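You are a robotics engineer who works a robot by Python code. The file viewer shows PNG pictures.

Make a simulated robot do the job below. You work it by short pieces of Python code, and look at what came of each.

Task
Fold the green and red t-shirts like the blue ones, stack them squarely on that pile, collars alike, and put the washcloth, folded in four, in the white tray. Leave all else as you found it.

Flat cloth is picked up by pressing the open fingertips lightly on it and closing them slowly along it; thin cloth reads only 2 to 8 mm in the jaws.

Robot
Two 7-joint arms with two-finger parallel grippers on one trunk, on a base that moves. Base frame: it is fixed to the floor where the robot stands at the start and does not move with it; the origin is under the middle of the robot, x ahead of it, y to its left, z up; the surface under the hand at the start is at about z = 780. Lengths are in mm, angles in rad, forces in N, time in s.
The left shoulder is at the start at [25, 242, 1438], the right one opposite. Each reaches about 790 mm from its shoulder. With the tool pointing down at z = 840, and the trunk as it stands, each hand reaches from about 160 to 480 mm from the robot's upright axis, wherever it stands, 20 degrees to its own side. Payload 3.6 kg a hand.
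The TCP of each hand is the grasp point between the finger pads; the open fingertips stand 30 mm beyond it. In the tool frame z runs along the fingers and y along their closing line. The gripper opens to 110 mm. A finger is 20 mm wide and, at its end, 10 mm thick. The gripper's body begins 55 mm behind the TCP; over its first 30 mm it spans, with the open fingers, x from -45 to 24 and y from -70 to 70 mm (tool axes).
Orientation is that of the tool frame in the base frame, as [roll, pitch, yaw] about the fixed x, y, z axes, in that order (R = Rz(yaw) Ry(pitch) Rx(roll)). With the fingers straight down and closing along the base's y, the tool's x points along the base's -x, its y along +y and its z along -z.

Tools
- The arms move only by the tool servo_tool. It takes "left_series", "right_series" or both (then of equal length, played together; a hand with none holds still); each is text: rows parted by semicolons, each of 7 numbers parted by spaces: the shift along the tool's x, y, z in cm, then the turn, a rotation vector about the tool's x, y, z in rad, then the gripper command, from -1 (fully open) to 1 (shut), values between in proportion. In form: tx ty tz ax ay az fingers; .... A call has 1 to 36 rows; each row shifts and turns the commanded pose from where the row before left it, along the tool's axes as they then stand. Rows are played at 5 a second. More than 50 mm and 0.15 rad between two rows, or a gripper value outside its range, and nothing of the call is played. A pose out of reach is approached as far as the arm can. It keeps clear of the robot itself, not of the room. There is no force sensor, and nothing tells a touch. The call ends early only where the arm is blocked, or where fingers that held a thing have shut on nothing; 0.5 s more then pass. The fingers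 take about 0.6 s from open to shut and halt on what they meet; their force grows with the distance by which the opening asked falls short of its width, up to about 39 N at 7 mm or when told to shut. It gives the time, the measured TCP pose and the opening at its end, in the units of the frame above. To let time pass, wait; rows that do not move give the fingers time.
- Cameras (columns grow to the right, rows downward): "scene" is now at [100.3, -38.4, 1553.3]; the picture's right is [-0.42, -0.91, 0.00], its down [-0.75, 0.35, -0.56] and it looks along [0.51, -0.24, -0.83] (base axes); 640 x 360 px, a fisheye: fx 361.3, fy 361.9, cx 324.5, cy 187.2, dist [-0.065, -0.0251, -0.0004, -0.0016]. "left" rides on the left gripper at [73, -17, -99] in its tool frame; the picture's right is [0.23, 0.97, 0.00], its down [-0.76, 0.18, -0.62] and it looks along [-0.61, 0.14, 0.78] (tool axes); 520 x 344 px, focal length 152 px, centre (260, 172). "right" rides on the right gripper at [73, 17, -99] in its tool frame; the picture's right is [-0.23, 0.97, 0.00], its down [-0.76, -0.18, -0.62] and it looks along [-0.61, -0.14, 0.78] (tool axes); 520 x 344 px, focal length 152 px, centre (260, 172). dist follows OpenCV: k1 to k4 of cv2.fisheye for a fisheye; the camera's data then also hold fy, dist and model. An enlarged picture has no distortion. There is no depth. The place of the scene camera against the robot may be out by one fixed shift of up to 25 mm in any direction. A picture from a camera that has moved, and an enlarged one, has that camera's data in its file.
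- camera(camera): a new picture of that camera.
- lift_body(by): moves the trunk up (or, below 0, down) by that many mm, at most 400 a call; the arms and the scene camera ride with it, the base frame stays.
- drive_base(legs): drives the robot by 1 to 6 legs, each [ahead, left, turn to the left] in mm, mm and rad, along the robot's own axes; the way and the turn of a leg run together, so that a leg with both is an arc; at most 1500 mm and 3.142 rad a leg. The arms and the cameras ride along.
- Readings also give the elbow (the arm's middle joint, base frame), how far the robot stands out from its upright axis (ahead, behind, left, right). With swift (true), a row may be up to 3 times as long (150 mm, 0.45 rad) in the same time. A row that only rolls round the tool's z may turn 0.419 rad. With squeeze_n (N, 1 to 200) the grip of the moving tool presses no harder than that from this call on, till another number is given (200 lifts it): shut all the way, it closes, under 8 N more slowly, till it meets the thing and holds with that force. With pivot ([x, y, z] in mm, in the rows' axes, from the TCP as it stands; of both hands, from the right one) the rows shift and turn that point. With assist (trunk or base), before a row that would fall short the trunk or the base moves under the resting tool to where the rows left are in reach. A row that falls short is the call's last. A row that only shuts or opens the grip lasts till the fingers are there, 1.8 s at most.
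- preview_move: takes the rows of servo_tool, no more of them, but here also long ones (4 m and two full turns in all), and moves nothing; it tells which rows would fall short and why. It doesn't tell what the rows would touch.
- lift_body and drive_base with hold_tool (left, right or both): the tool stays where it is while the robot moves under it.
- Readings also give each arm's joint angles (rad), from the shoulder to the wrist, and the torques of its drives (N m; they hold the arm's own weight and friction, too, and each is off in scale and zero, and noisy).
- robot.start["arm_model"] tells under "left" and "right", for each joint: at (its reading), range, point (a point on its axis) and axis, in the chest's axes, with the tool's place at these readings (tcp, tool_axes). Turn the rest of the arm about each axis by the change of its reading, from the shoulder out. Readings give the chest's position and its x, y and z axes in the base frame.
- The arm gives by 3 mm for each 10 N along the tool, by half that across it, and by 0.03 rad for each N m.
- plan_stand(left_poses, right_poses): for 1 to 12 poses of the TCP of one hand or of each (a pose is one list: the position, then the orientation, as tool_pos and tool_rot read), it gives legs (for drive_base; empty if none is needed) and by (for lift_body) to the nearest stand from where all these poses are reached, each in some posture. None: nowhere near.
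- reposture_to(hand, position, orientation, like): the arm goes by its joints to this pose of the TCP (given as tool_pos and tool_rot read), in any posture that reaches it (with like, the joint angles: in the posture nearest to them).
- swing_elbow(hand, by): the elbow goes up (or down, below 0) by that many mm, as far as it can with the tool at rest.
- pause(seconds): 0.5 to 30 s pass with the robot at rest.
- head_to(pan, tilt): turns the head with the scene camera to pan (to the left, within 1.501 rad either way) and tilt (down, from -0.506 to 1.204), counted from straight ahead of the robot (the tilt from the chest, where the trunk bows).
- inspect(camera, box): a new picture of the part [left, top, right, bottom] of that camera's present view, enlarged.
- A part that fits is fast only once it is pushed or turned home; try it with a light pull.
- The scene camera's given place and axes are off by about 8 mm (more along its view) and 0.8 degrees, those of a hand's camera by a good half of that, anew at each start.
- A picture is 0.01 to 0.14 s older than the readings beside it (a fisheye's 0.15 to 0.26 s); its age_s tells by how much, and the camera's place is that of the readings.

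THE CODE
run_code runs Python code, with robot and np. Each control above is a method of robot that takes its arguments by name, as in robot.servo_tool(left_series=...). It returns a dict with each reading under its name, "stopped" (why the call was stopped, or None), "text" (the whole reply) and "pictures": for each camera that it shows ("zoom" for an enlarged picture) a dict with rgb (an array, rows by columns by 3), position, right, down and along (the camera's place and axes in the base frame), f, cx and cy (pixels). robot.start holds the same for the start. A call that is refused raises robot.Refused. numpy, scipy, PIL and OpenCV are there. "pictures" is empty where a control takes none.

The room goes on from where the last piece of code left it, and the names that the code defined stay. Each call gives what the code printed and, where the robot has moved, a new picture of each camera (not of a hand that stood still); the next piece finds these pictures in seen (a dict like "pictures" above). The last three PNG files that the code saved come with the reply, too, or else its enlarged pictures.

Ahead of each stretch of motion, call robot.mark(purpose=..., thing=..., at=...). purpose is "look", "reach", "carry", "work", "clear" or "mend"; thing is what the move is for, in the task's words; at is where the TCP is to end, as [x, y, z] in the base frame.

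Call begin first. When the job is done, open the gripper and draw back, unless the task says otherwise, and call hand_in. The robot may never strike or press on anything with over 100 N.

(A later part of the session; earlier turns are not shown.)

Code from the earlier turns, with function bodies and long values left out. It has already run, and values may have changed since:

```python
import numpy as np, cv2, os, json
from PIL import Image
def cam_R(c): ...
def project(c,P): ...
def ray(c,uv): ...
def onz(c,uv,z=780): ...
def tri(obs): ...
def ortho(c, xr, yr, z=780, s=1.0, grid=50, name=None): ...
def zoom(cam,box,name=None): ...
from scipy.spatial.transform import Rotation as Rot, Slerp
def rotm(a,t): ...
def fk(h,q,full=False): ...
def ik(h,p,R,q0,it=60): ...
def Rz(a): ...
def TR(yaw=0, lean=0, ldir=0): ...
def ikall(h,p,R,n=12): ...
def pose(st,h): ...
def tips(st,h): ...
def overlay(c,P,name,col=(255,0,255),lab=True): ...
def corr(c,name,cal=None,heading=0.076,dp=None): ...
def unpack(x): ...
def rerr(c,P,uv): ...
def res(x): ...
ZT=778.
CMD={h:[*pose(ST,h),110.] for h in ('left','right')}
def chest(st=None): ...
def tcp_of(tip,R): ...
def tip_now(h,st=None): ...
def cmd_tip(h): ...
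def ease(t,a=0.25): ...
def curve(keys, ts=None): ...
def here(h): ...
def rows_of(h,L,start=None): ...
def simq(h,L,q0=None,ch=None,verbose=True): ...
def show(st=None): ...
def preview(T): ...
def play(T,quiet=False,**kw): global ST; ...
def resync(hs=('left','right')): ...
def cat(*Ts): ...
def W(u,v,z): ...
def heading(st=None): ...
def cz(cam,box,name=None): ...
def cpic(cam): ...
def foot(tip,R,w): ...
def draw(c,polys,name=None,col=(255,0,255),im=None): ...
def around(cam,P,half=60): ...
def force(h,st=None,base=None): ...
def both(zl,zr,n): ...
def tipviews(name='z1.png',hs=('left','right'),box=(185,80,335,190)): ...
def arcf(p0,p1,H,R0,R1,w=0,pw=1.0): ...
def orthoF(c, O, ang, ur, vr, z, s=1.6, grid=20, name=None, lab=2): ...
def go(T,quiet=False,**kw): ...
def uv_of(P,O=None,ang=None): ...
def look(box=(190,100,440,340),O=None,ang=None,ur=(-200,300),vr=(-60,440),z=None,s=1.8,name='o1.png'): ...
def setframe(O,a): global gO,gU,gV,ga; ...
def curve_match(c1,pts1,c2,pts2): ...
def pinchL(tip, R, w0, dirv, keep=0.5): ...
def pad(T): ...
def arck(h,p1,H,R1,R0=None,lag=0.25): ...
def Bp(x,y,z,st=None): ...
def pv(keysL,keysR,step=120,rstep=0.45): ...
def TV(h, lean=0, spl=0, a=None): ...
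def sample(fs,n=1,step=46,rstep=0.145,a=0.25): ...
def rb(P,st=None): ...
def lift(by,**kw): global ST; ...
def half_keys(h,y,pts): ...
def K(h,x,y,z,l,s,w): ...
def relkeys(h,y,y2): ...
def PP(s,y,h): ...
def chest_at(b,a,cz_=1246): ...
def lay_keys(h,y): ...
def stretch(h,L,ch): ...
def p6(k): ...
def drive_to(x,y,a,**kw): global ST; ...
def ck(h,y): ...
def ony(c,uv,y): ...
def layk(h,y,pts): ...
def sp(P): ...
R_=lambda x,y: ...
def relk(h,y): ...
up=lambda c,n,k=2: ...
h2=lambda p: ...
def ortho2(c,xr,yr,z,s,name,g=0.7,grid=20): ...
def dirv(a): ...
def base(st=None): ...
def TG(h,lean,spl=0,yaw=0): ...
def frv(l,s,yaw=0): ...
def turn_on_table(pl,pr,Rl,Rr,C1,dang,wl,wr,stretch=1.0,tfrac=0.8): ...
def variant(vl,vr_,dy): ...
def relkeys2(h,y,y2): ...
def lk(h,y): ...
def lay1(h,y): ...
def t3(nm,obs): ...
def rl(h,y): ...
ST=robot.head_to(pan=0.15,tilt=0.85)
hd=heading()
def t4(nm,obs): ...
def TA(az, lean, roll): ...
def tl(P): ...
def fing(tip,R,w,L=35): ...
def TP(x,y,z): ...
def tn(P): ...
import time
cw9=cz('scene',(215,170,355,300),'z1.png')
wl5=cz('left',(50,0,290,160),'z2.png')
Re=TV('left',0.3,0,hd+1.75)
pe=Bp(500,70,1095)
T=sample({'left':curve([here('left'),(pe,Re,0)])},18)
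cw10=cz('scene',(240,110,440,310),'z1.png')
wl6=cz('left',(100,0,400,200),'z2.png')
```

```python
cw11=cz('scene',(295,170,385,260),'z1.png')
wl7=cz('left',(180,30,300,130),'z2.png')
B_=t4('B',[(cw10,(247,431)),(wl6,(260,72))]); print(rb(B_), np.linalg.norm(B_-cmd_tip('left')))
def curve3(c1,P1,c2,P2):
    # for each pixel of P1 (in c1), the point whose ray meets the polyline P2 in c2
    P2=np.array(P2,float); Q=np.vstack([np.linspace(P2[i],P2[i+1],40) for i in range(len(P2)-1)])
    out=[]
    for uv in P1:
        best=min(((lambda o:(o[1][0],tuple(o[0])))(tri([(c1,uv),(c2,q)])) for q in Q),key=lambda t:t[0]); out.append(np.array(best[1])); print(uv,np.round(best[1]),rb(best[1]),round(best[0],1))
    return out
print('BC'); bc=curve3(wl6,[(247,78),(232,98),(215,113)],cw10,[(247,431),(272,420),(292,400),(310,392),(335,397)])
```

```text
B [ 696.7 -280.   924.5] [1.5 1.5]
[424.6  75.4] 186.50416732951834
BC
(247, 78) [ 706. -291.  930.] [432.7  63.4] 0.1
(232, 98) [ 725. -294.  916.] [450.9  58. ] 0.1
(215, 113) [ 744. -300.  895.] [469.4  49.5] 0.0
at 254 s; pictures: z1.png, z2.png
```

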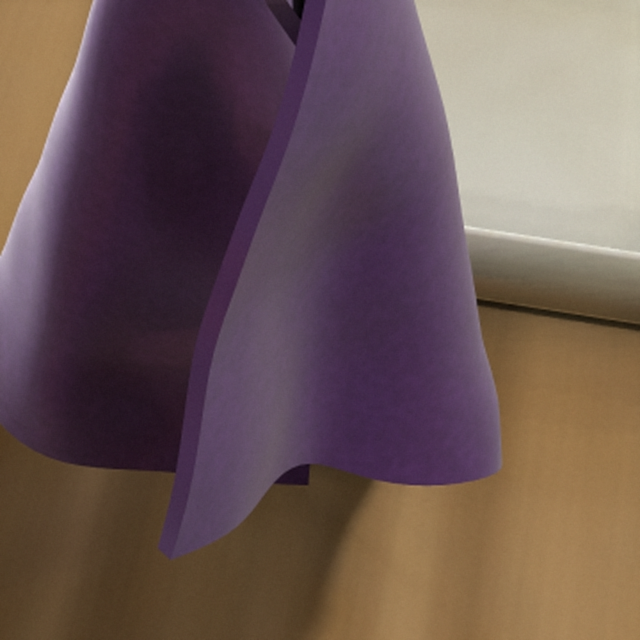

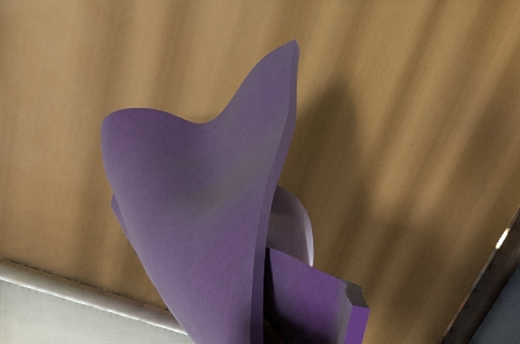

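```python
def TB(az,lean): # right hand, closing across az, camera underneath
    return TR(az,lean,az)
azf=hd-0.4
e1=np.array([0.9*np.cos(azf),0.9*np.sin(azf),-0.42]); e2=np.array([0.42*np.cos(azf),0.42*np.sin(azf),0.9])
gB=B_+22*e1+13*e2; print(gB)
for az,lean in [(hd,1.1),(hd+0.2,1.1),(hd-0.2,1.1),(hd,0.9),(hd+0.2,0.9)]:
    RB=TB(az,lean); pre=gB-75*RB[:,2]
    Rm=Slerp([0,1],Rot.from_matrix([CMD['right'][1],RB]))(0.55).as_matrix()
    T=sample({'right':curve([here('right'),(np.array([690.,-410.,950.]),Rm,35),(pre,RB,46),(gB,RB,46)])},12)
    print(round(az,2),lean,pre.round(),len(T['right']),preview(T)[:300]); simq('right',T['right'])
print(robot.start['arm_model']['right']['range'])
```

```text
[ 721.009 -286.921  926.94 ]
0.12 1.1 [ 655. -295.  961.] 19 right hand would fall short: row 11, 12, 13, 14, 15 (row 11: the arm would meet the robot's body; short by 28.0 mm and 0.14 rad; another posture of the arm reaches the last pose; with assist the robot looks for a place from which the rows are in reach)
right worst 69.2 min [-0.38 -0.35 -0.81  2.04  2.01  1.09  0.81] max [ 0.26 -0.07 -0.07  2.39  2.64  1.97  2.8 ] end [-0.14 -0.35 -0.57  2.04  2.37  1.12  2.8 ]
0.32 1.1 [ 658. -308.  961.] 18 right hand would fall short: row 11, 12, 13, 14 (row 11: the arm would meet the robot's body; short by 25.0 mm and 0.14 rad; another posture of the arm reaches the last pose; with assist the robot looks for a place from which the rows are in reach)
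right worst 22.9 min [-0.39 -0.35 -0.75  1.98  2.09  1.01  0.81] max [ 0.26 -0.07 -0.07  2.4   2.64  1.97  2.96] end [-0.14 -0.35 -0.61  1.98  2.32  1.01  2.96]
-0.08 1.1 [ 654. -282.  961.] 21 right hand would fall short: row 11, 12, 13, 14, 15, 16 (row 11: the arm would meet the robot's body; short by 20.0 mm and 0.122 rad; another posture of the arm reaches the last pose; with assist the robot looks for a place from which the rows are in reach)
right worst 128.5 min [-0.35 -0.32 -0.93  2.05  1.68  1.16  0.81] max [ 0.26 -0.07 -0.07  2.37  2.64  1.97  2.72] end [ 0.06 -0.32 -0.81  2.09  1.73  1.97  2.72]
0.12 0.9 [ 663. -294.  974.] 19 right hand would fall short: row 11, 12, 13, 14 (row 11: the arm would meet the robot's body; short by 18.0 mm and 0.105 rad; another posture of the arm reaches the last pose; with assist the robot looks for a place from which the rows are in reach)
right worst 51.6 min [-0.2  -0.33 -0.95  1.94  1.67  1.57  0.81] max [ 0.26 -0.07 -0.08  2.38  2.64  2.1   2.89] end [ 0.15 -0.33 -0.74  1.94  1.96  1.83  2.89]
0.32 0.9 [ 665. -306.  974.] 18 right hand would fall short: row 12, 13 (row 12: the arm would meet the robot's body; short by 24.0 mm and 0.14 rad; another posture of the arm reaches the last pose; with assist the robot looks for a place from which the rows are in reach)
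right worst 12.8 min [-0.17 -0.37 -0.83  1.94  1.92  1.43  0.81] max [ 0.26 -0.07 -0.09  2.39  2.64  1.98  2.93] end [ 0.   -0.37 -0.66  1.94  2.15  1.43  2.93]
[[-1.15192, 2.96706], [-0.40143, 2.56563], [-2.56563, 2.56563], [0.03491, 2.51327], [-2.86234, 2.86234], [-2.86234, 2.86234], [-3.00197, 3.00197]]
at 254 s; pictures: scene
```

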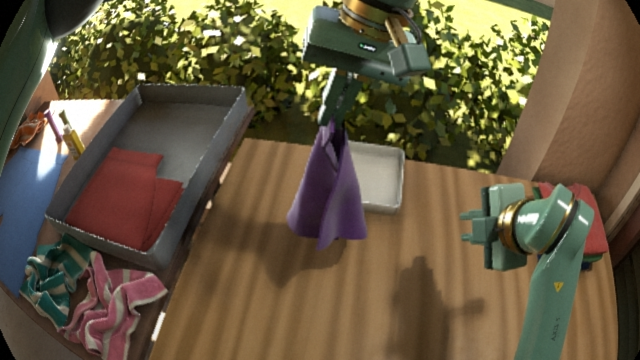

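```python
tA=cmd_tip('left'); RA0=CMD['left'][1]
def trial(x,y,dth,az,lean,back=70,z=1095,verbose=True):
    pe=Bp(x,y,z); Q=Rz(dth); Re=Q@RA0
    Bn=pe+Q@(B_-tA); g=pe+Q@(gB-tA)
    RB=TB(az,lean); pre=g-back*RB[:,2]
    Rm=Slerp([0,1],Rot.from_matrix([CMD['right'][1],RB]))(0.55).as_matrix()
    mid=np.array([725.,-460.,955.])
    T=sample({'left':curve([here('left'),(pe,Re,0),(pe,Re,0)],[0,0.7,1]),'right':curve([here('right'),(mid,Rm,35),(pre,RB,46)],[0,0.55,1])},12)
    T2=pad(cat(T,{'left':[T['left'][-1]]*2,'right':[((pre+g)/2,RB,46),(g,RB,46)]}))
    if verbose: print((x,y,dth,round(az,2),lean),rb(Bn),len(T['right']),preview(T2)[:200]); simq('right',T2['right']); simq('left',T2['left'])
    return T,Bn,g,RB
for a_ in [(540,10,0.35,hd+0.1,1.05),(545,0,0.4,hd+0.15,1.05),(530,0,0.4,hd+0.15,1.0),(555,20,0.4,hd+0.1,1.1)]:
    trial(*a_)
```

```text
(540, 10, 0.35, np.float64(0.22), 1.05) [467.5 -11.1] 16 right hand would fall short: row 14, 15, 17, 18 (row 14: the arm would meet the robot's body; short by 13.0 mm and 0.087 rad; another posture of the arm reaches the last pose; with assist the robot lo
right worst 7.4 min [-0.26 -0.37 -0.58  1.98  2.14  1.08  0.81] max [ 0.26 -0.07 -0.02  2.4   2.65  1.97  2.97] end [-0.05 -0.37 -0.44  1.98  2.31  1.08  2.97]
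left worst 0.0 min [ 1.89 -0.28 -2.    0.52  2.62 -2.32  1.95] max [ 2.04  0.09 -1.94  1.27  2.82 -2.06  2.12] end [ 1.89 -0.28 -1.95  0.52  2.82 -2.32  2.12]
(545, 0, 0.4, np.float64(0.27), 1.05) [473.6 -24.7] 16 right hand would fall short: row 14, 15, 17, 18 (row 14: the arm would meet the robot's body; short by 4.0 mm and 0.035 rad; another posture of the arm reaches the last pose; with assist the robot loo
right worst 0.0 min [-0.24 -0.37 -0.5   1.98  2.3   1.05  0.81] max [ 0.26 -0.07 -0.02  2.4   2.65  1.98  2.91] end [-0.05 -0.37 -0.39  1.98  2.38  1.05  2.91]
left worst 3.2 min [ 1.79 -0.36 -2.    0.32  2.54 -2.52  1.95] max [ 2.04  0.09 -1.57  1.26  2.81 -2.06  2.23] end [ 1.79 -0.36 -1.57  0.32  2.54 -2.52  2.23]
(530, 0, 0.4, np.float64(0.27), 1.0) [458.6 -24.7] 16 right hand would fall short: row 15, 17, 18 (row 15: the arm would meet the robot's body; short by 3.0 mm and 0.017 rad; another posture of the arm reaches the last pose; with assist the robot looks f
right worst 0.0 min [-0.24 -0.37 -0.54  2.03  2.23  1.15  0.81] max [ 0.26 -0.07 -0.02  2.4   2.64  1.98  2.88] end [-0.07 -0.37 -0.42  2.03  2.34  1.15  2.88]
left worst 0.0 min [ 1.9  -0.27 -2.    0.56  2.62 -2.33  1.95] max [ 2.04  0.09 -1.92  1.27  2.83 -2.06  2.22] end [ 1.9  -0.27 -1.92  0.56  2.83 -2.33  2.22]
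(555, 20, 0.4, np.float64(0.22), 1.1) [483.6  -4.7] 16 right hand would fall short: row 13, 15, 16, 17, 18 (row 13: the arm would meet the robot's body; short by 19.0 mm and 0.122 rad; another posture of the arm reaches the last pose; with assist the robo
right worst 19.2 min [-0.26 -0.37 -0.53  1.94  2.25  1.    0.81] max [ 0.26 -0.07 -0.01  2.4   2.68  1.97  2.89] end [-0.02 -0.37 -0.39  1.94  2.44  1.    2.89]
left worst 1.8 min [ 1.79 -0.36 -2.01  0.24  2.51 -2.51  1.95] max [ 2.04  0.09 -1.57  1.26  2.83 -2.06  2.15] end [ 1.79 -0.36 -1.57  0.24  2.51 -2.51  2.15]
at 254 s; pictures: scene
```

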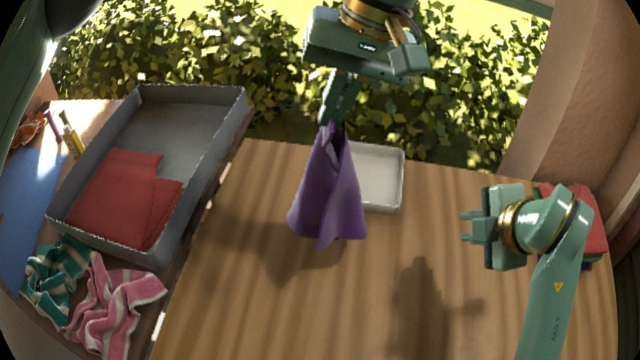

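```python
def TB(az,lean,roll=0): return TR(az,lean,az)@Rz(-roll)
print(TB(hd,1.0,0.3).round(2))
def trial(x,y,dth,az,lean,roll,back=65,z=1095,verbose=True):
    pe=Bp(x,y,z); Q=Rz(dth); Re=Q@RA0
    Bn=pe+Q@(B_-tA); g=pe+Q@(gB-tA)
    RB=TB(az,lean,roll); pre=g-back*RB[:,2]
    Rm=Slerp([0,1],Rot.from_matrix([CMD['right'][1],RB]))(0.55).as_matrix()
    mid=np.array([725.,-460.,955.])
    T=sample({'left':curve([here('left'),(pe,Re,0),(pe,Re,0)],[0,0.7,1]),'right':curve([here('right'),(mid,Rm,35),(pre,RB,46)],[0,0.55,1])},12)
    T2=pad(cat(T,{'left':[T['left'][-1]]*2,'right':[((pre+g)/2,RB,46),(g,RB,46)]}))
    if verbose: print((x,y,dth,round(az-hd,2),lean,roll),rb(Bn),len(T['right']),preview(T2)[:130])
    return T,Bn,g,RB
for roll in (0.25,0.45):
  for lean in (0.9,1.05):
    for (x,y,dth,daz) in [(500,70,0,0.1),(520,30,0.35,0.15),(515,10,0.4,0.2)]:
        trial(x,y,dth,hd+daz,lean,roll)
```

```text
[[-0.48 -0.28  0.84]
 [-0.36  0.93  0.1 ]
 [-0.8  -0.25 -0.54]]
(500, 70, 0, np.float64(0.1), 0.9, 0.25) [424.6  75.1] 14 right hand would fall short: row 12, 13, 14 (row 12: the arm would meet the robot's body; short by 31.0 mm and 0.087 rad; another 
(520, 30, 0.35, np.float64(0.15), 0.9, 0.25) [447.5   8.9] 13 every row is in reach
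(515, 10, 0.4, np.float64(0.2), 0.9, 0.25) [443.6 -14.7] 13 every row is in reach
(500, 70, 0, np.float64(0.1), 1.05, 0.25) [424.6  75.1] 14 right hand would fall short: row 11, 12, 13, 14 (row 11: the arm would meet the robot's body; short by 21.0 mm and 0.07 rad; anoth
(520, 30, 0.35, np.float64(0.15), 1.05, 0.25) [447.5   8.9] 13 right hand would fall short: row 12, 13 (row 12: the arm would meet the robot's body; short by 13.0 mm and 0.052 rad; another post
(515, 10, 0.4, np.float64(0.2), 1.05, 0.25) [443.6 -14.7] 13 every row is in reach
(500, 70, 0, np.float64(0.1), 0.9, 0.45) [424.6  75.1] 13 right hand would fall short: row 11, 12, 13 (row 11: the arm would meet the robot's body; short by 10.0 mm and 0.017 rad; another 
(520, 30, 0.35, np.float64(0.15), 0.9, 0.45) [447.5   8.9] 12 every row is in reach
(515, 10, 0.4, np.float64(0.2), 0.9, 0.45) [443.6 -14.7] 12 every row is in reach
(500, 70, 0, np.float64(0.1), 1.05, 0.45) [424.6  75.1] 13 right hand would fall short: row 10, 11, 12, 13 (row 10: the arm would meet the robot's body; short by 11.0 mm and 0.035 rad; anot
(520, 30, 0.35, np.float64(0.15), 1.05, 0.45) [447.5   8.9] 12 every row is in reach
(515, 10, 0.4, np.float64(0.2), 1.05, 0.45) [443.6 -14.7] 12 every row is in reach
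at 254 s; pictures: scene
```

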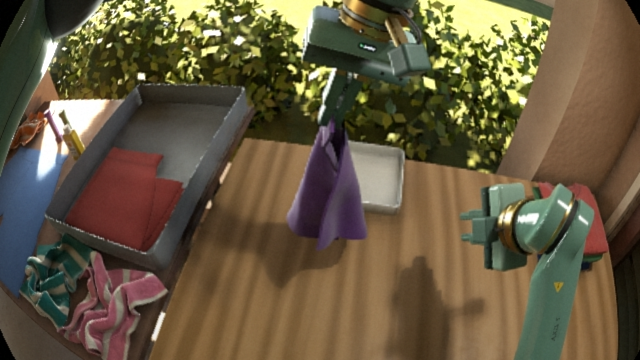

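```python
T,Bn,gBn,RB=trial(518,15,0.42,hd+0.15,1.0,0.35,back=70)
robot.mark(purpose='reach',thing='washcloth',at=[float(v) for v in tcp_of(*T['right'][-1][:2])])
r=go(T)
print(Bn,gBn)
time.sleep(2.8)
```

```text
(518, 15, 0.42, np.float64(0.15), 1.0, 0.35) [447.1 -11.1] 13 every row is in reach
left tip [ 797.  -328.9 1095.2] cmd [ 796.8 -328.4 1095. ] w 3.0 q [1.948, -0.15, -1.929, 0.808, 2.813, -2.234, 2.283] tq [16.13, 2.78, 3.89, -3.06, -0.09, -0.22, 0.1]
right tip [ 698.1 -376.1  965.2] cmd [ 698.  -375.3  964.8] w 44.8 q [0.103, 0.061, -0.862, 2.274, 2.065, 1.689, 2.85] tq [3.96, -2.78, 0.87, 5.84, -0.47, -0.59, -0.01]
[ 729.677 -363.041  924.48 ] [ 754.678 -359.429  926.94 ]
at 260 s; pictures: scene, right, left
```

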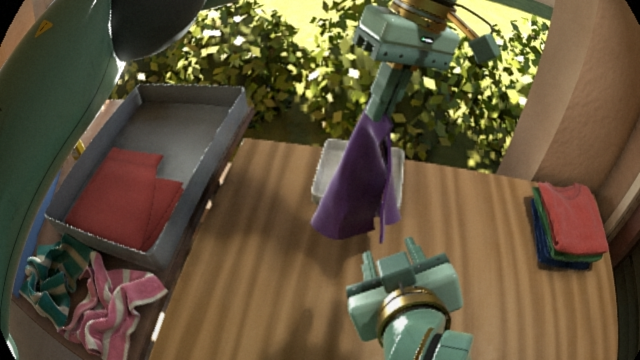

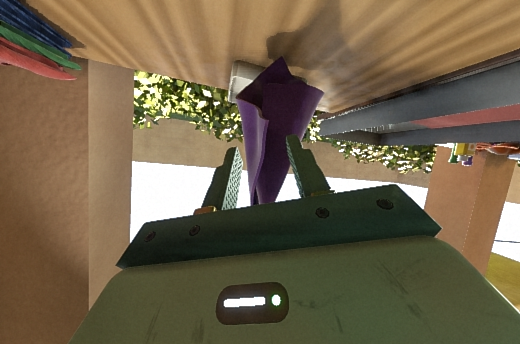

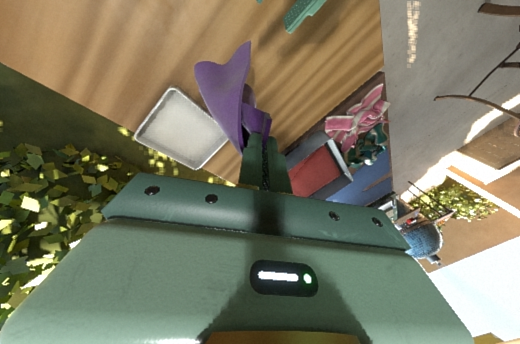

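```python
time.sleep(2.8)
cw12=cz('scene',(320,150,440,280),'z1.png')
wl8=cz('left',(170,10,330,140),'z2.png')
wr8=cz('right',(180,70,360,210),'z3.png')
```

```text
at 261 s; pictures: z1.png, z2.png, z3.png
```

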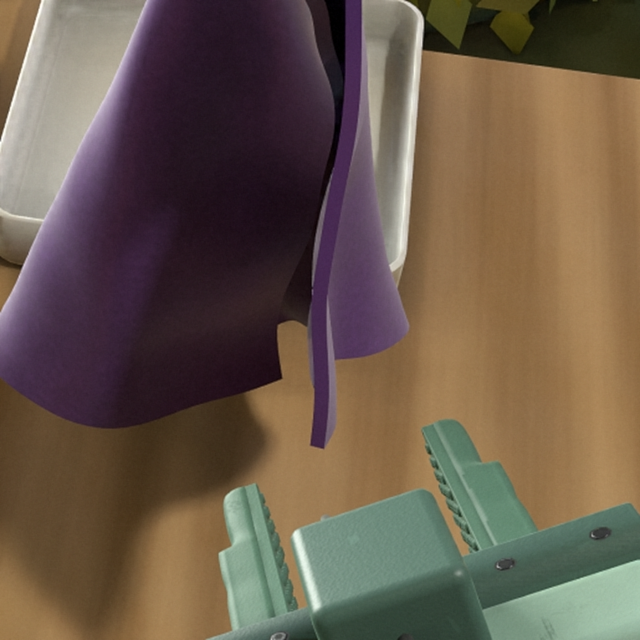

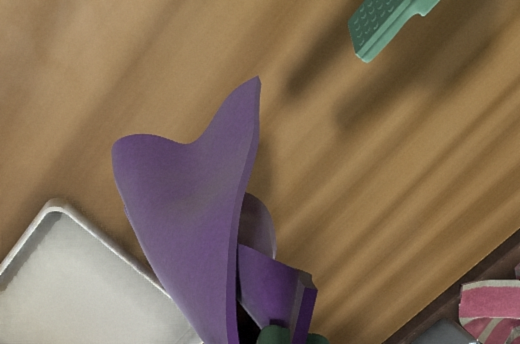

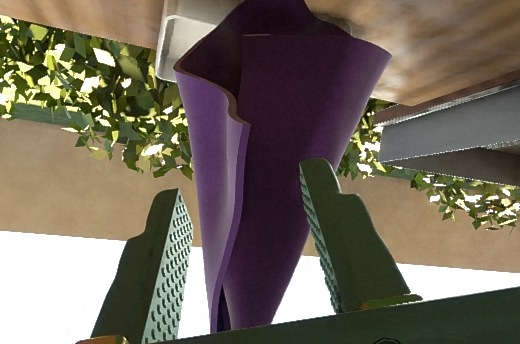

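```python
tipR=cmd_tip('right')
def tr_(P): return ((P-tipR)@RB).round(1)
B2=t4('B',[(cw12,(318,447)),(wl8,(257,76)),(wr8,(246,123))]); print(tr_(B2))
print(tr_(t4('B sr',[(cw12,(318,447)),(wr8,(246,123))])),tr_(t4('B lr',[(wl8,(257,76)),(wr8,(246,123))])))
print('AB'); ab=curve3(wr8,[(240,160),(237,200),(228,250),(218,295)],cw12,[(318,447),(324,410),(321,340),(320,295),(335,200),(352,100),(355,0)]); print([tr_(p) for p in ab])
print('BC'); bc=curve3(wl8,[(240,87),(222,108),(205,133),(187,144)],wr8,[(246,123),(233,112),(230,97),(215,85),(190,74),(177,68)]); print([tr_(p) for p in bc])
print('D',tr_(t4('D',[(cw12,(282,380)),(wr8,(243,35))])))
```

```text
B [ 729.8 -366.   928.3] [2.  2.7 1.3]
[11.9  4.8 47.6]
B sr [ 728.6 -364.9  929.3] [0.8 0.8]
B lr [ 730.1 -367.   929. ] [1.8 1.8]
[11.   5.9 46.3] [11.7  3.6 47.3]
AB
(240, 160) [ 745. -361.  944.] [462.7 -10.6] 0.0
(237, 200) [ 757. -356.  964.] [475.5  -7. ] 0.0
(228, 250) [ 767. -355.  993.] [484.9  -7.1] 0.0
(218, 295) [ 780. -354. 1023.] [497.7  -7.6] 0.1
[array([-9.1, -2.1, 52.7]), array([-32.1,  -8.7,  53. ]), array([-59.3, -20.2,  45.2]), array([-88.5, -33.5,  39.6])]
BC
(240, 87) [ 740. -370.  921.] [456.6 -18.6] 0.0
(222, 108) [ 754. -367.  912.] [470.4 -18. ] 0.0
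(205, 133) [ 770. -364.  906.] [486.8 -16.4] 0.0
(187, 144) [ 782. -365.  900.] [499.2 -19.6] 0.0
[array([15.4, -0.6, 59.3]), array([16. , -1.9, 75.7]), array([12.4, -4.2, 92.5]), array([ 13.4,  -9.2, 106. ])]
D [ 797.9 -348.8  858.6] [0.8 0.8]
D [ 31.9  10.1 144.3]
at 261 s; pictures: none, as the robot has not moved
```

```python
def TQ(x,y,z): return tipR+RB@np.array([x,y,z],float)
L=[(TQ(0,0,12),RB,45),(TQ(0,0,35),RB,44),(TQ(0,0,58),RB,40),(TQ(0,-1,72),RB,32),(TQ(0,-1,74),RB,20),(TQ(0,-1,74),RB,8),(TQ(0,-1,74),RB,0),(TQ(0,-1,74),RB,0)]
robot.mark(purpose='reach',thing='washcloth',at=[float(v) for v in tcp_of(L[-1][0],RB)])
r=go({'right':L})
cw12=cz('scene',(320,150,440,280),'z1.png')
wr8=cz('right',(200,80,340,190),'z3.png')
```

```text
left tip [ 797.  -328.7 1095. ] cmd [ 796.8 -328.4 1095. ] w 3.0 q [1.946, -0.15, -1.929, 0.808, 2.812, -2.232, 2.283] tq [16.63, 3.31, 4.0, -2.84, -0.05, -0.23, 0.12]
right tip [ 758.3 -359.5  924.5] cmd [ 758.4 -359.4  925.1] w 3.0 q [0.115, -0.058, -0.686, 2.014, 2.241, 1.388, 2.889] tq [4.91, -4.08, -0.34, 6.73, -0.42, -0.5, 0.02]
at 264 s; pictures: scene, right, z1.png, z3.png
```

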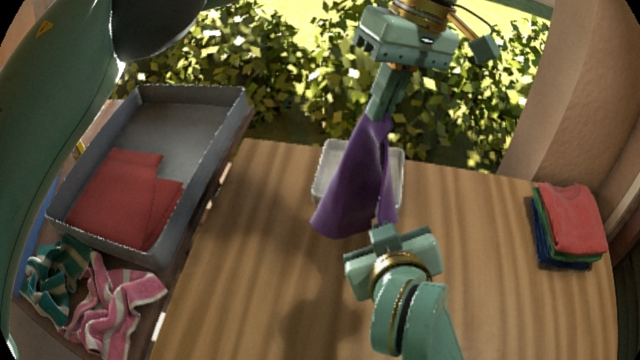

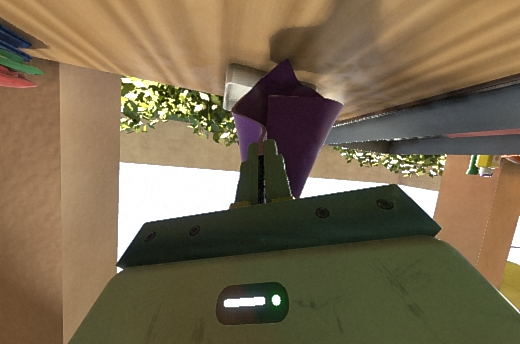

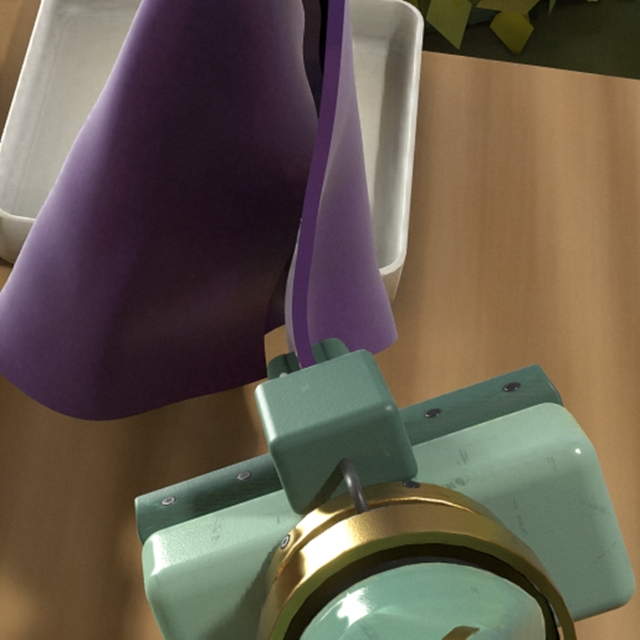

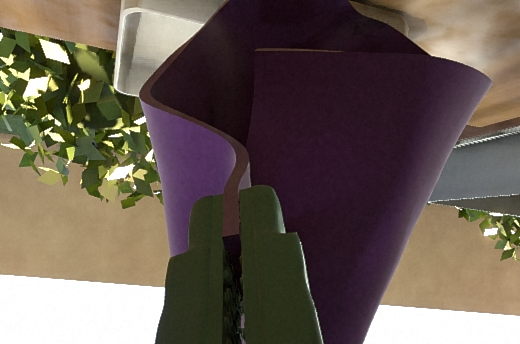

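```python
l0=cmd_tip('left'); r0=cmd_tip('right'); RL0=CMD['left'][1]; RR0=CMD['right'][1]
l1=Bp(455,96,1050); r1=Bp(455,-96,1050); RL1=TV('left',0.4,0.08); RR1=TV('right',0.4,0.08)
d0=r0-l0; d1=r1-l1; n0=np.linalg.norm(d0); n1=np.linalg.norm(d1); print(n0,n1)
ang=np.arccos(d0@d1/n0/n1)
slL=Slerp([0,1],Rot.from_matrix([RL0,RL1])); slR=Slerp([0,1],Rot.from_matrix([RR0,RR1]))
def fl(s): return (l0+(l1-l0)*np.array([s,s,s*s]),slL(min(1,max(0,s))).as_matrix(),0)
def fr(s):
    d=(np.sin((1-s)*ang)*d0/n0+np.sin(s*ang)*d1/n1)/np.sin(ang)*(n0+(n1-n0)*s**3)
    return (fl(s)[0]+d,slR(min(1,max(0,s))).as_matrix(),0)
print(Rot.from_matrix(RL1@RL0.T).as_rotvec().round(2),Rot.from_matrix(RR1@RR0.T).as_rotvec().round(2))
T=sample({'left':fl,'right':fr},18)
print(len(T['left']),preview(T))
robot.mark(purpose='work',thing='washcloth',at=[float(v) for v in tcp_of(r1,RR1)])
r=go(T)
time.sleep(2.8)
```

```text
176.96100525698904 192.00000000000003
[ 0.08 -0.13 -2.19] [-0.81  0.31  0.85]
21 every row is in reach
left tip [ 725.  -255.4 1049.9] cmd [ 724.5 -255.6 1050. ] w 2.6 q [1.342, 0.562, -1.182, 2.14, 1.822, -2.201, 0.593] tq [12.84, 1.63, 6.02, 1.18, -0.27, -0.36, -0.02]
right tip [ 748.9 -446.6 1049.6] cmd [ 748.1 -446.1 1050. ] w 3.0 q [1.049, 0.405, -0.855, 2.143, 2.8, 2.719, 1.593] tq [9.64, -0.31, 5.99, 2.56, -0.35, -0.23, -0.03]
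at 268 s; pictures: scene, right, left
```

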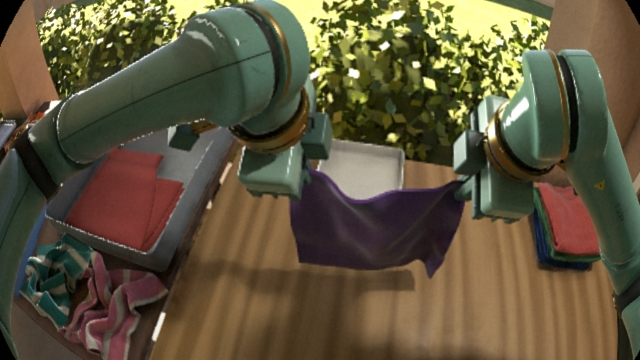

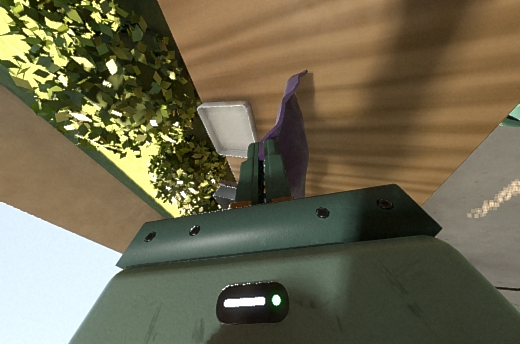

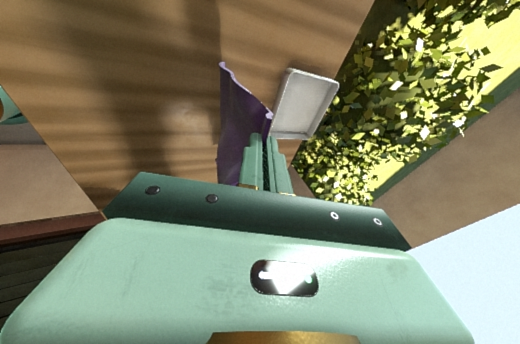

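```python
time.sleep(2.8)
cw13=cz('scene',(275,140,485,300),'z1.png')
wl9=cz('left',(180,45,340,165),'z2.png')
wr9=cz('right',(190,55,350,175),'z3.png')
```

```text
at 271 s; pictures: z1.png, z2.png, z3.png
```

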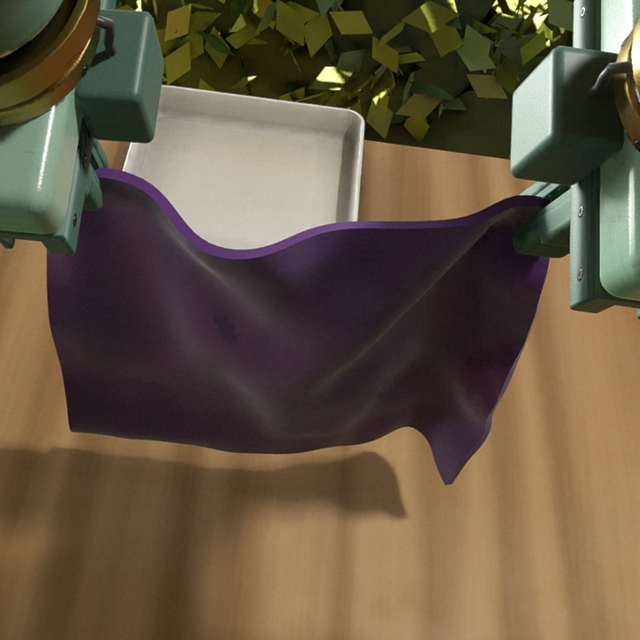

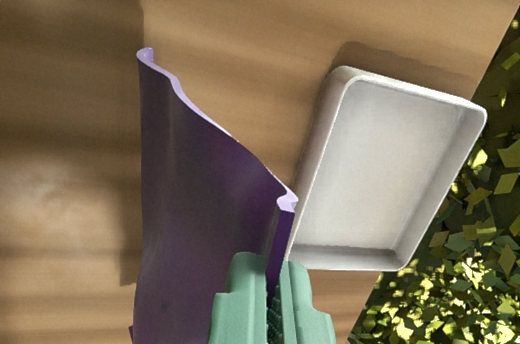

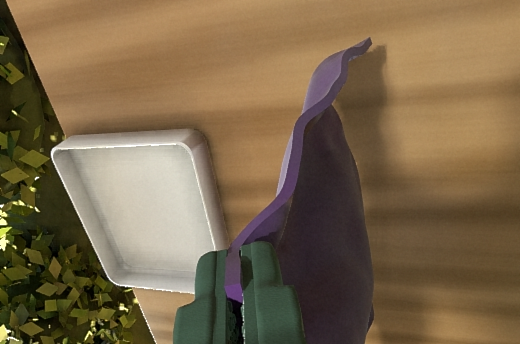

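```python
D_=t4('D',[(cw13,(70,432)),(wl9,(150,49))]); C_=t4('C',[(cw13,(447,484)),(wr9,(371,40))])
print(rb(D_),rb(C_),np.linalg.norm(D_-C_))
top=[(97,174),(130,178),(160,200),(190,237),(215,252),(245,255),(280,245),(320,231),(380,225),(440,223),(480,214),(515,201),(545,203)]
for zz in (1045,1055,1062):
    P=np.array([onz(cw13,uv,zz) for uv in top]); print(zz,np.linalg.norm(np.diff(P,axis=0),axis=1).sum(),np.linalg.norm(P[0]-P[-1]),[rb(p).round() for p in P[[0,5,8,-1]]])
```

```text
D [ 729.4 -235.6  808.3] [4.5 4.5]
C [ 742.7 -458.3  826.7] [0.2 0.2]
[462.6 115.5] [ 448.4 -107.1] 223.8724226303222
1045 216.22402284788902 192.0784870292444 [array([461.,  92.]), array([425.,  24.]), array([449., -30.]), array([ 472., -100.])]
1055 209.3582392620262 185.97939911998614 [array([452.,  90.]), array([417.,  24.]), array([440., -29.]), array([462., -96.])]
1062 204.55219075192232 181.71003758350534 [array([445.,  88.]), array([412.,  24.]), array([434., -27.]), array([456., -93.])]
at 271 s; pictures: none, as the robot has not moved
```

```python
def wk(h,y): return [here(h),K(h,418,y*0.98,262,0.3,0.08,0),K(h,428,y,232,0.22,0.08,0),K(h,480,y,180,0.15,0.08,0),K(h,545,y,112,0.1,0.08,0)]
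ts=[0,4,6.5,10,14]
T=sample({'left':curve(wk('left',105),ts),'right':curve(wk('right',-105),ts)},15,a=0.15)
print(len(T['left']),preview(T))
robot.mark(purpose='work',thing='washcloth',at=[float(v) for v in tcp_of(*T['left'][-1][:2])])
r=go(T)
cw14=cz('scene',(260,140,500,340),'z1.png')
b,a=base()
orthoF(cw14,np.r_[b,0],hd,(300,620),(-200,200),ZT+5,s=2.2,name='o1.png')
tipviews('z2.png',box=(130,30,390,200))
```

```text
15 every row is in reach
left tip [ 812.8 -235.8  890. ] cmd [ 812.5 -235.8  890. ] w 2.6 q [1.066, 0.339, -1.045, 1.381, 1.555, -1.932, -0.108] tq [15.39, 0.72, 5.48, 3.53, 0.01, -0.09, 0.08]
right tip [ 838.6 -444.2  889.7] cmd [ 838.3 -444.2  890. ] w 3.0 q [0.763, -0.014, -0.379, 1.377, 2.515, 2.391, 1.087] tq [10.67, -1.82, 1.8, 5.05, 0.25, 0.13, 0.0]
at 275 s; pictures: scene, right, left, z1.png, o1.png, z2.png
```

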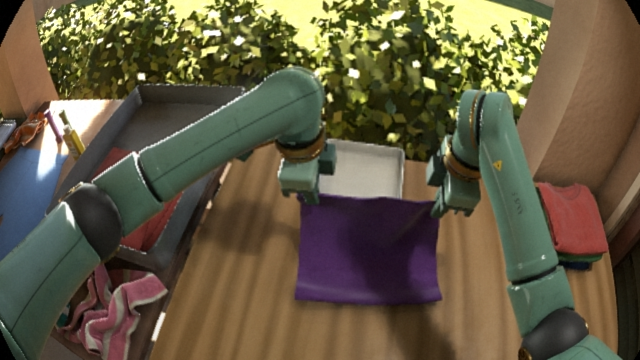

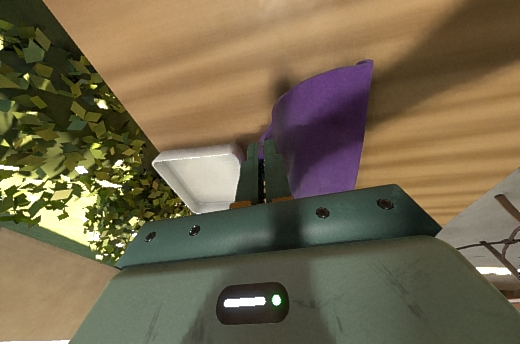

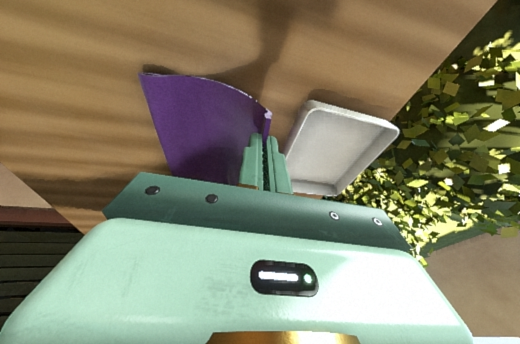

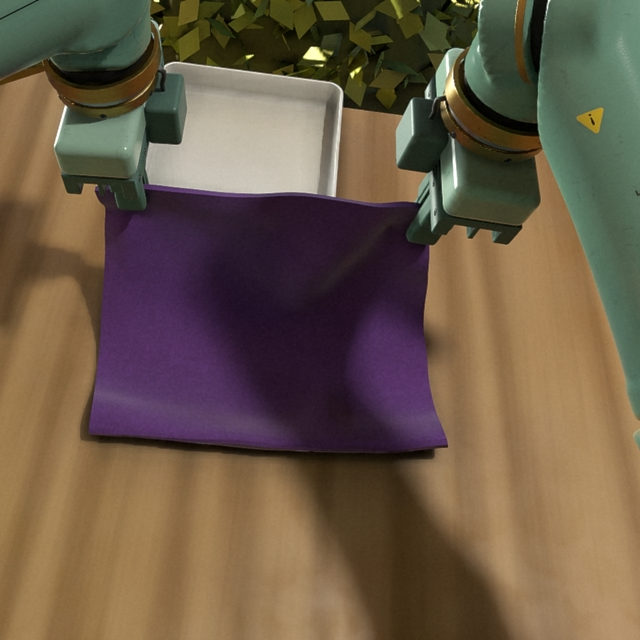

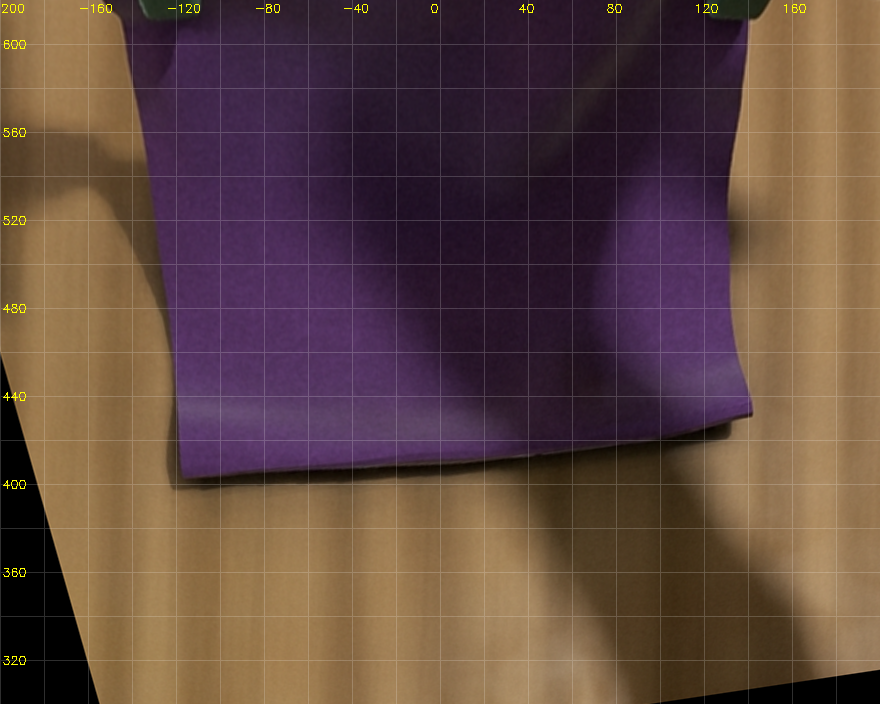

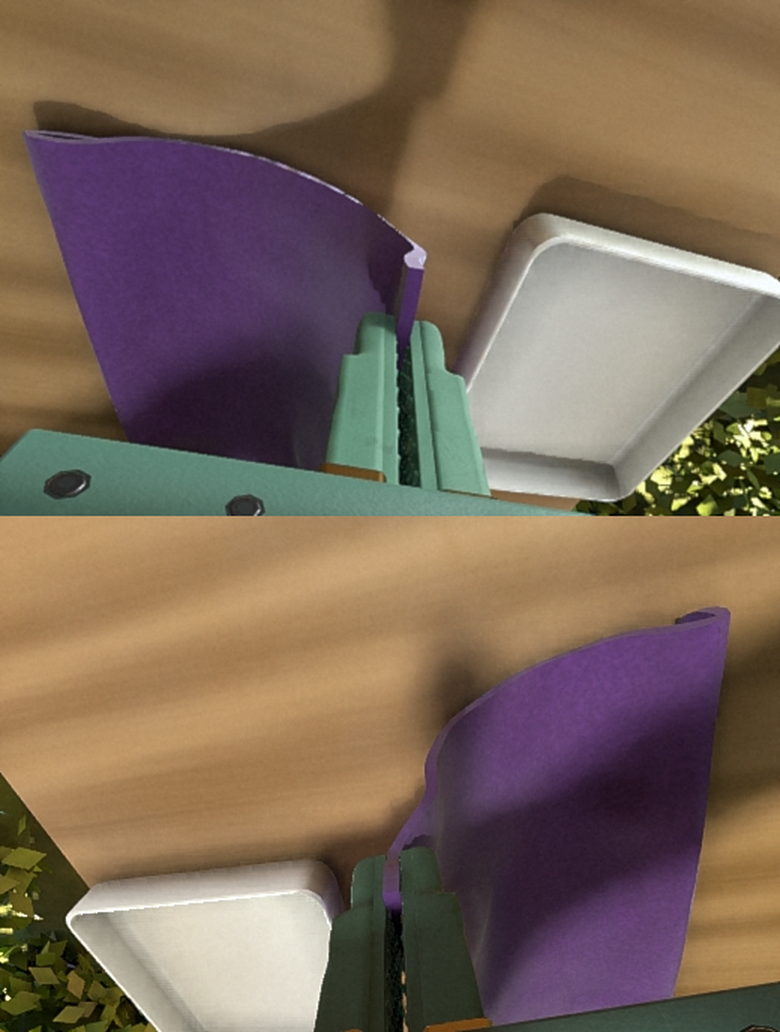

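```python
def wk(h,y): return [here(h),K(h,590,y,122,0.3,0.08,0),K(h,628,y,150,0.45,0.08,0)]
T=sample({'left':curve(wk('left',105)),'right':curve(wk('right',-105))},6)
print(len(T['left']),preview(T))
robot.mark(purpose='mend',thing='washcloth',at=[float(v) for v in tcp_of(*T['left'][-1][:2])])
r=go(T)
cw14=cz('scene',(260,120,500,320),'z1.png')
orthoF(cw14,np.r_[b,0],hd,(340,660),(-200,200),ZT+5,s=2.2,name='o1.png')
tipviews('z2.png',box=(100,30,420,200))
```

```text
6 every row is in reach
left tip [ 894.9 -225.7  928.3] cmd [ 894.9 -225.4  928. ] w 2.6 q [1.101, 0.319, -1.023, 1.353, 1.185, -1.655, -0.262] tq [15.45, 1.02, 5.66, 3.44, -0.43, 0.17, -0.02]
right tip [ 920.7 -433.8  927.5] cmd [ 920.8 -433.8  928. ] w 3.0 q [0.784, -0.124, -0.232, 1.351, 2.527, 1.937, 1.196] tq [11.03, -2.74, 0.9, 6.12, -0.16, -0.31, 0.05]
at 277 s; pictures: scene, right, left, z1.png, o1.png, z2.png
```

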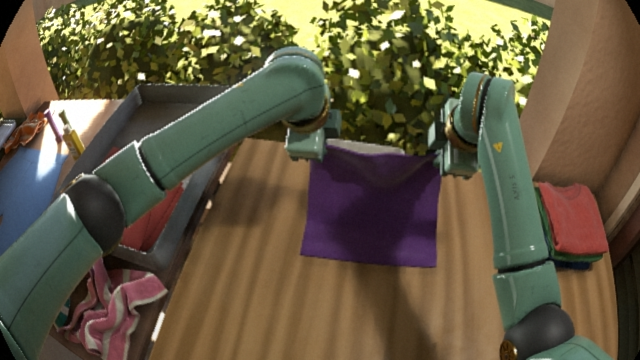

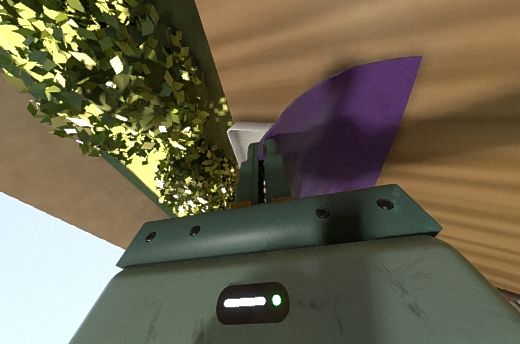

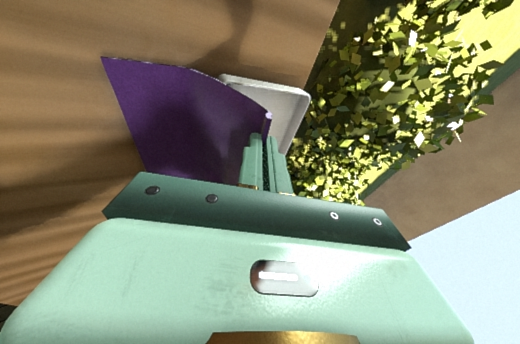

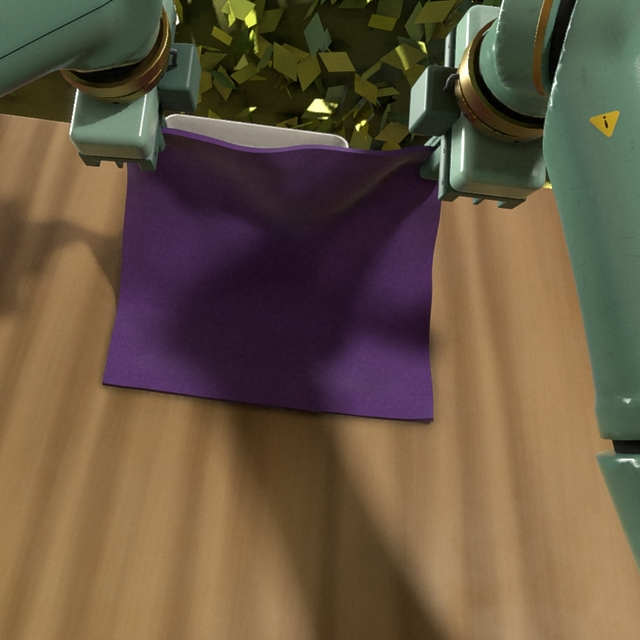

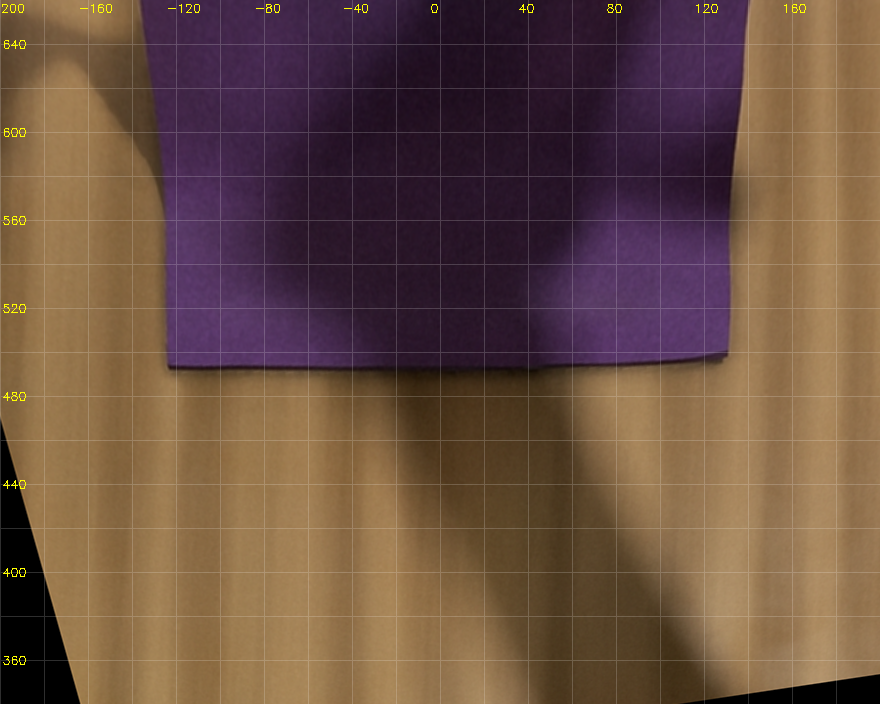

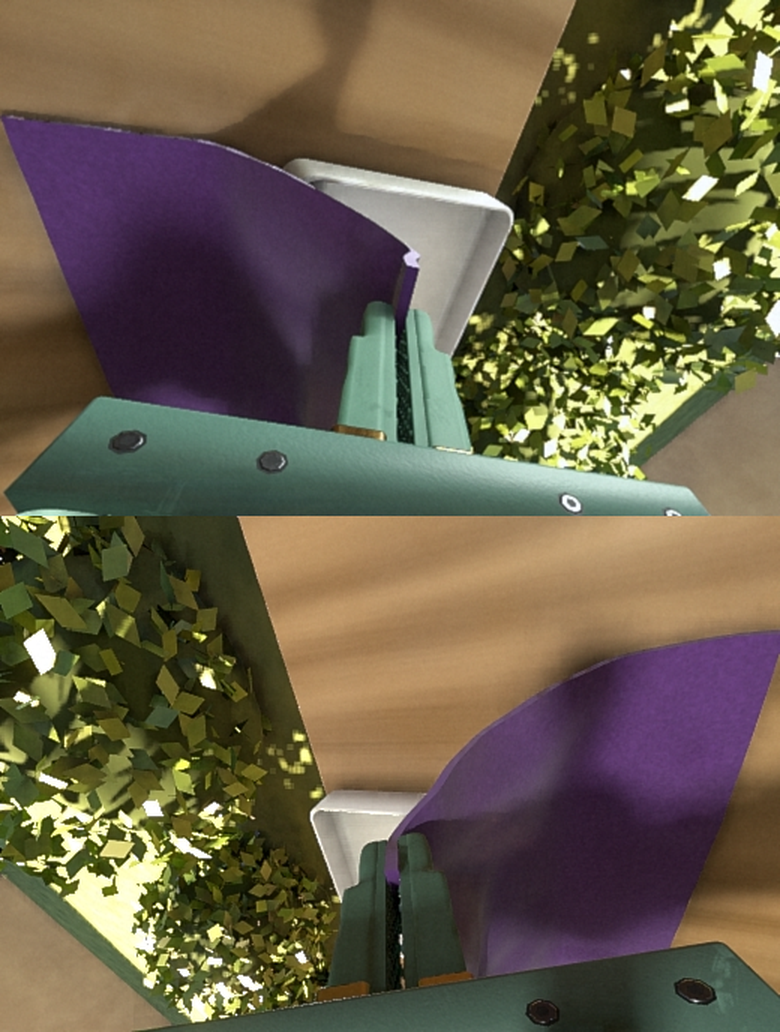

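```python
def wk(h,y,dx): return [here(h),K(h,572+dx/2,y,138,0.52,0.08,0),K(h,528+dx,y,92,0.62,0.08,0),K(h,512+dx,y,48,0.72,0.08,0)]
T=sample({'left':curve(wk('left',104.5,0)),'right':curve(wk('right',-111,4))},10)
print(len(T['left']),preview(T))
robot.mark(purpose='work',thing='washcloth',at=[float(v) for v in tcp_of(*T['left'][-1][:2])])
r=go(T)
cw14=cz('scene',(260,130,500,330),'z1.png')
orthoF(cw14,np.r_[b,0],hd,(380,680),(-200,200),ZT+5,s=2.2,name='o1.png')
wl10=cz('left',(170,50,390,200)); wr10=cz('right',(130,50,350,200))
Image.fromarray(np.vstack([wl10['rgb'],wr10['rgb']])).resize((780,1032),Image.LANCZOS).save('z2.png')
```

```text
10 every row is in reach
left tip [ 779.3 -241.2  825.1] cmd [ 779.7 -240.4  826. ] w 2.6 q [0.7, 0.52, -1.206, 1.805, 0.501, -1.421, 0.059] tq [10.05, 1.9, 5.11, 4.56, -0.61, -0.16, 0.01]
right tip [ 809.9 -453.8  825.2] cmd [ 810.2 -453.7  826. ] w 3.0 q [0.147, -0.077, -0.295, 1.799, 2.58, 1.358, 1.445] tq [5.98, -2.83, -0.1, 7.48, -0.27, -0.4, 0.0]
at 279 s; pictures: scene, right, left, z1.png, o1.png, z2.png
```

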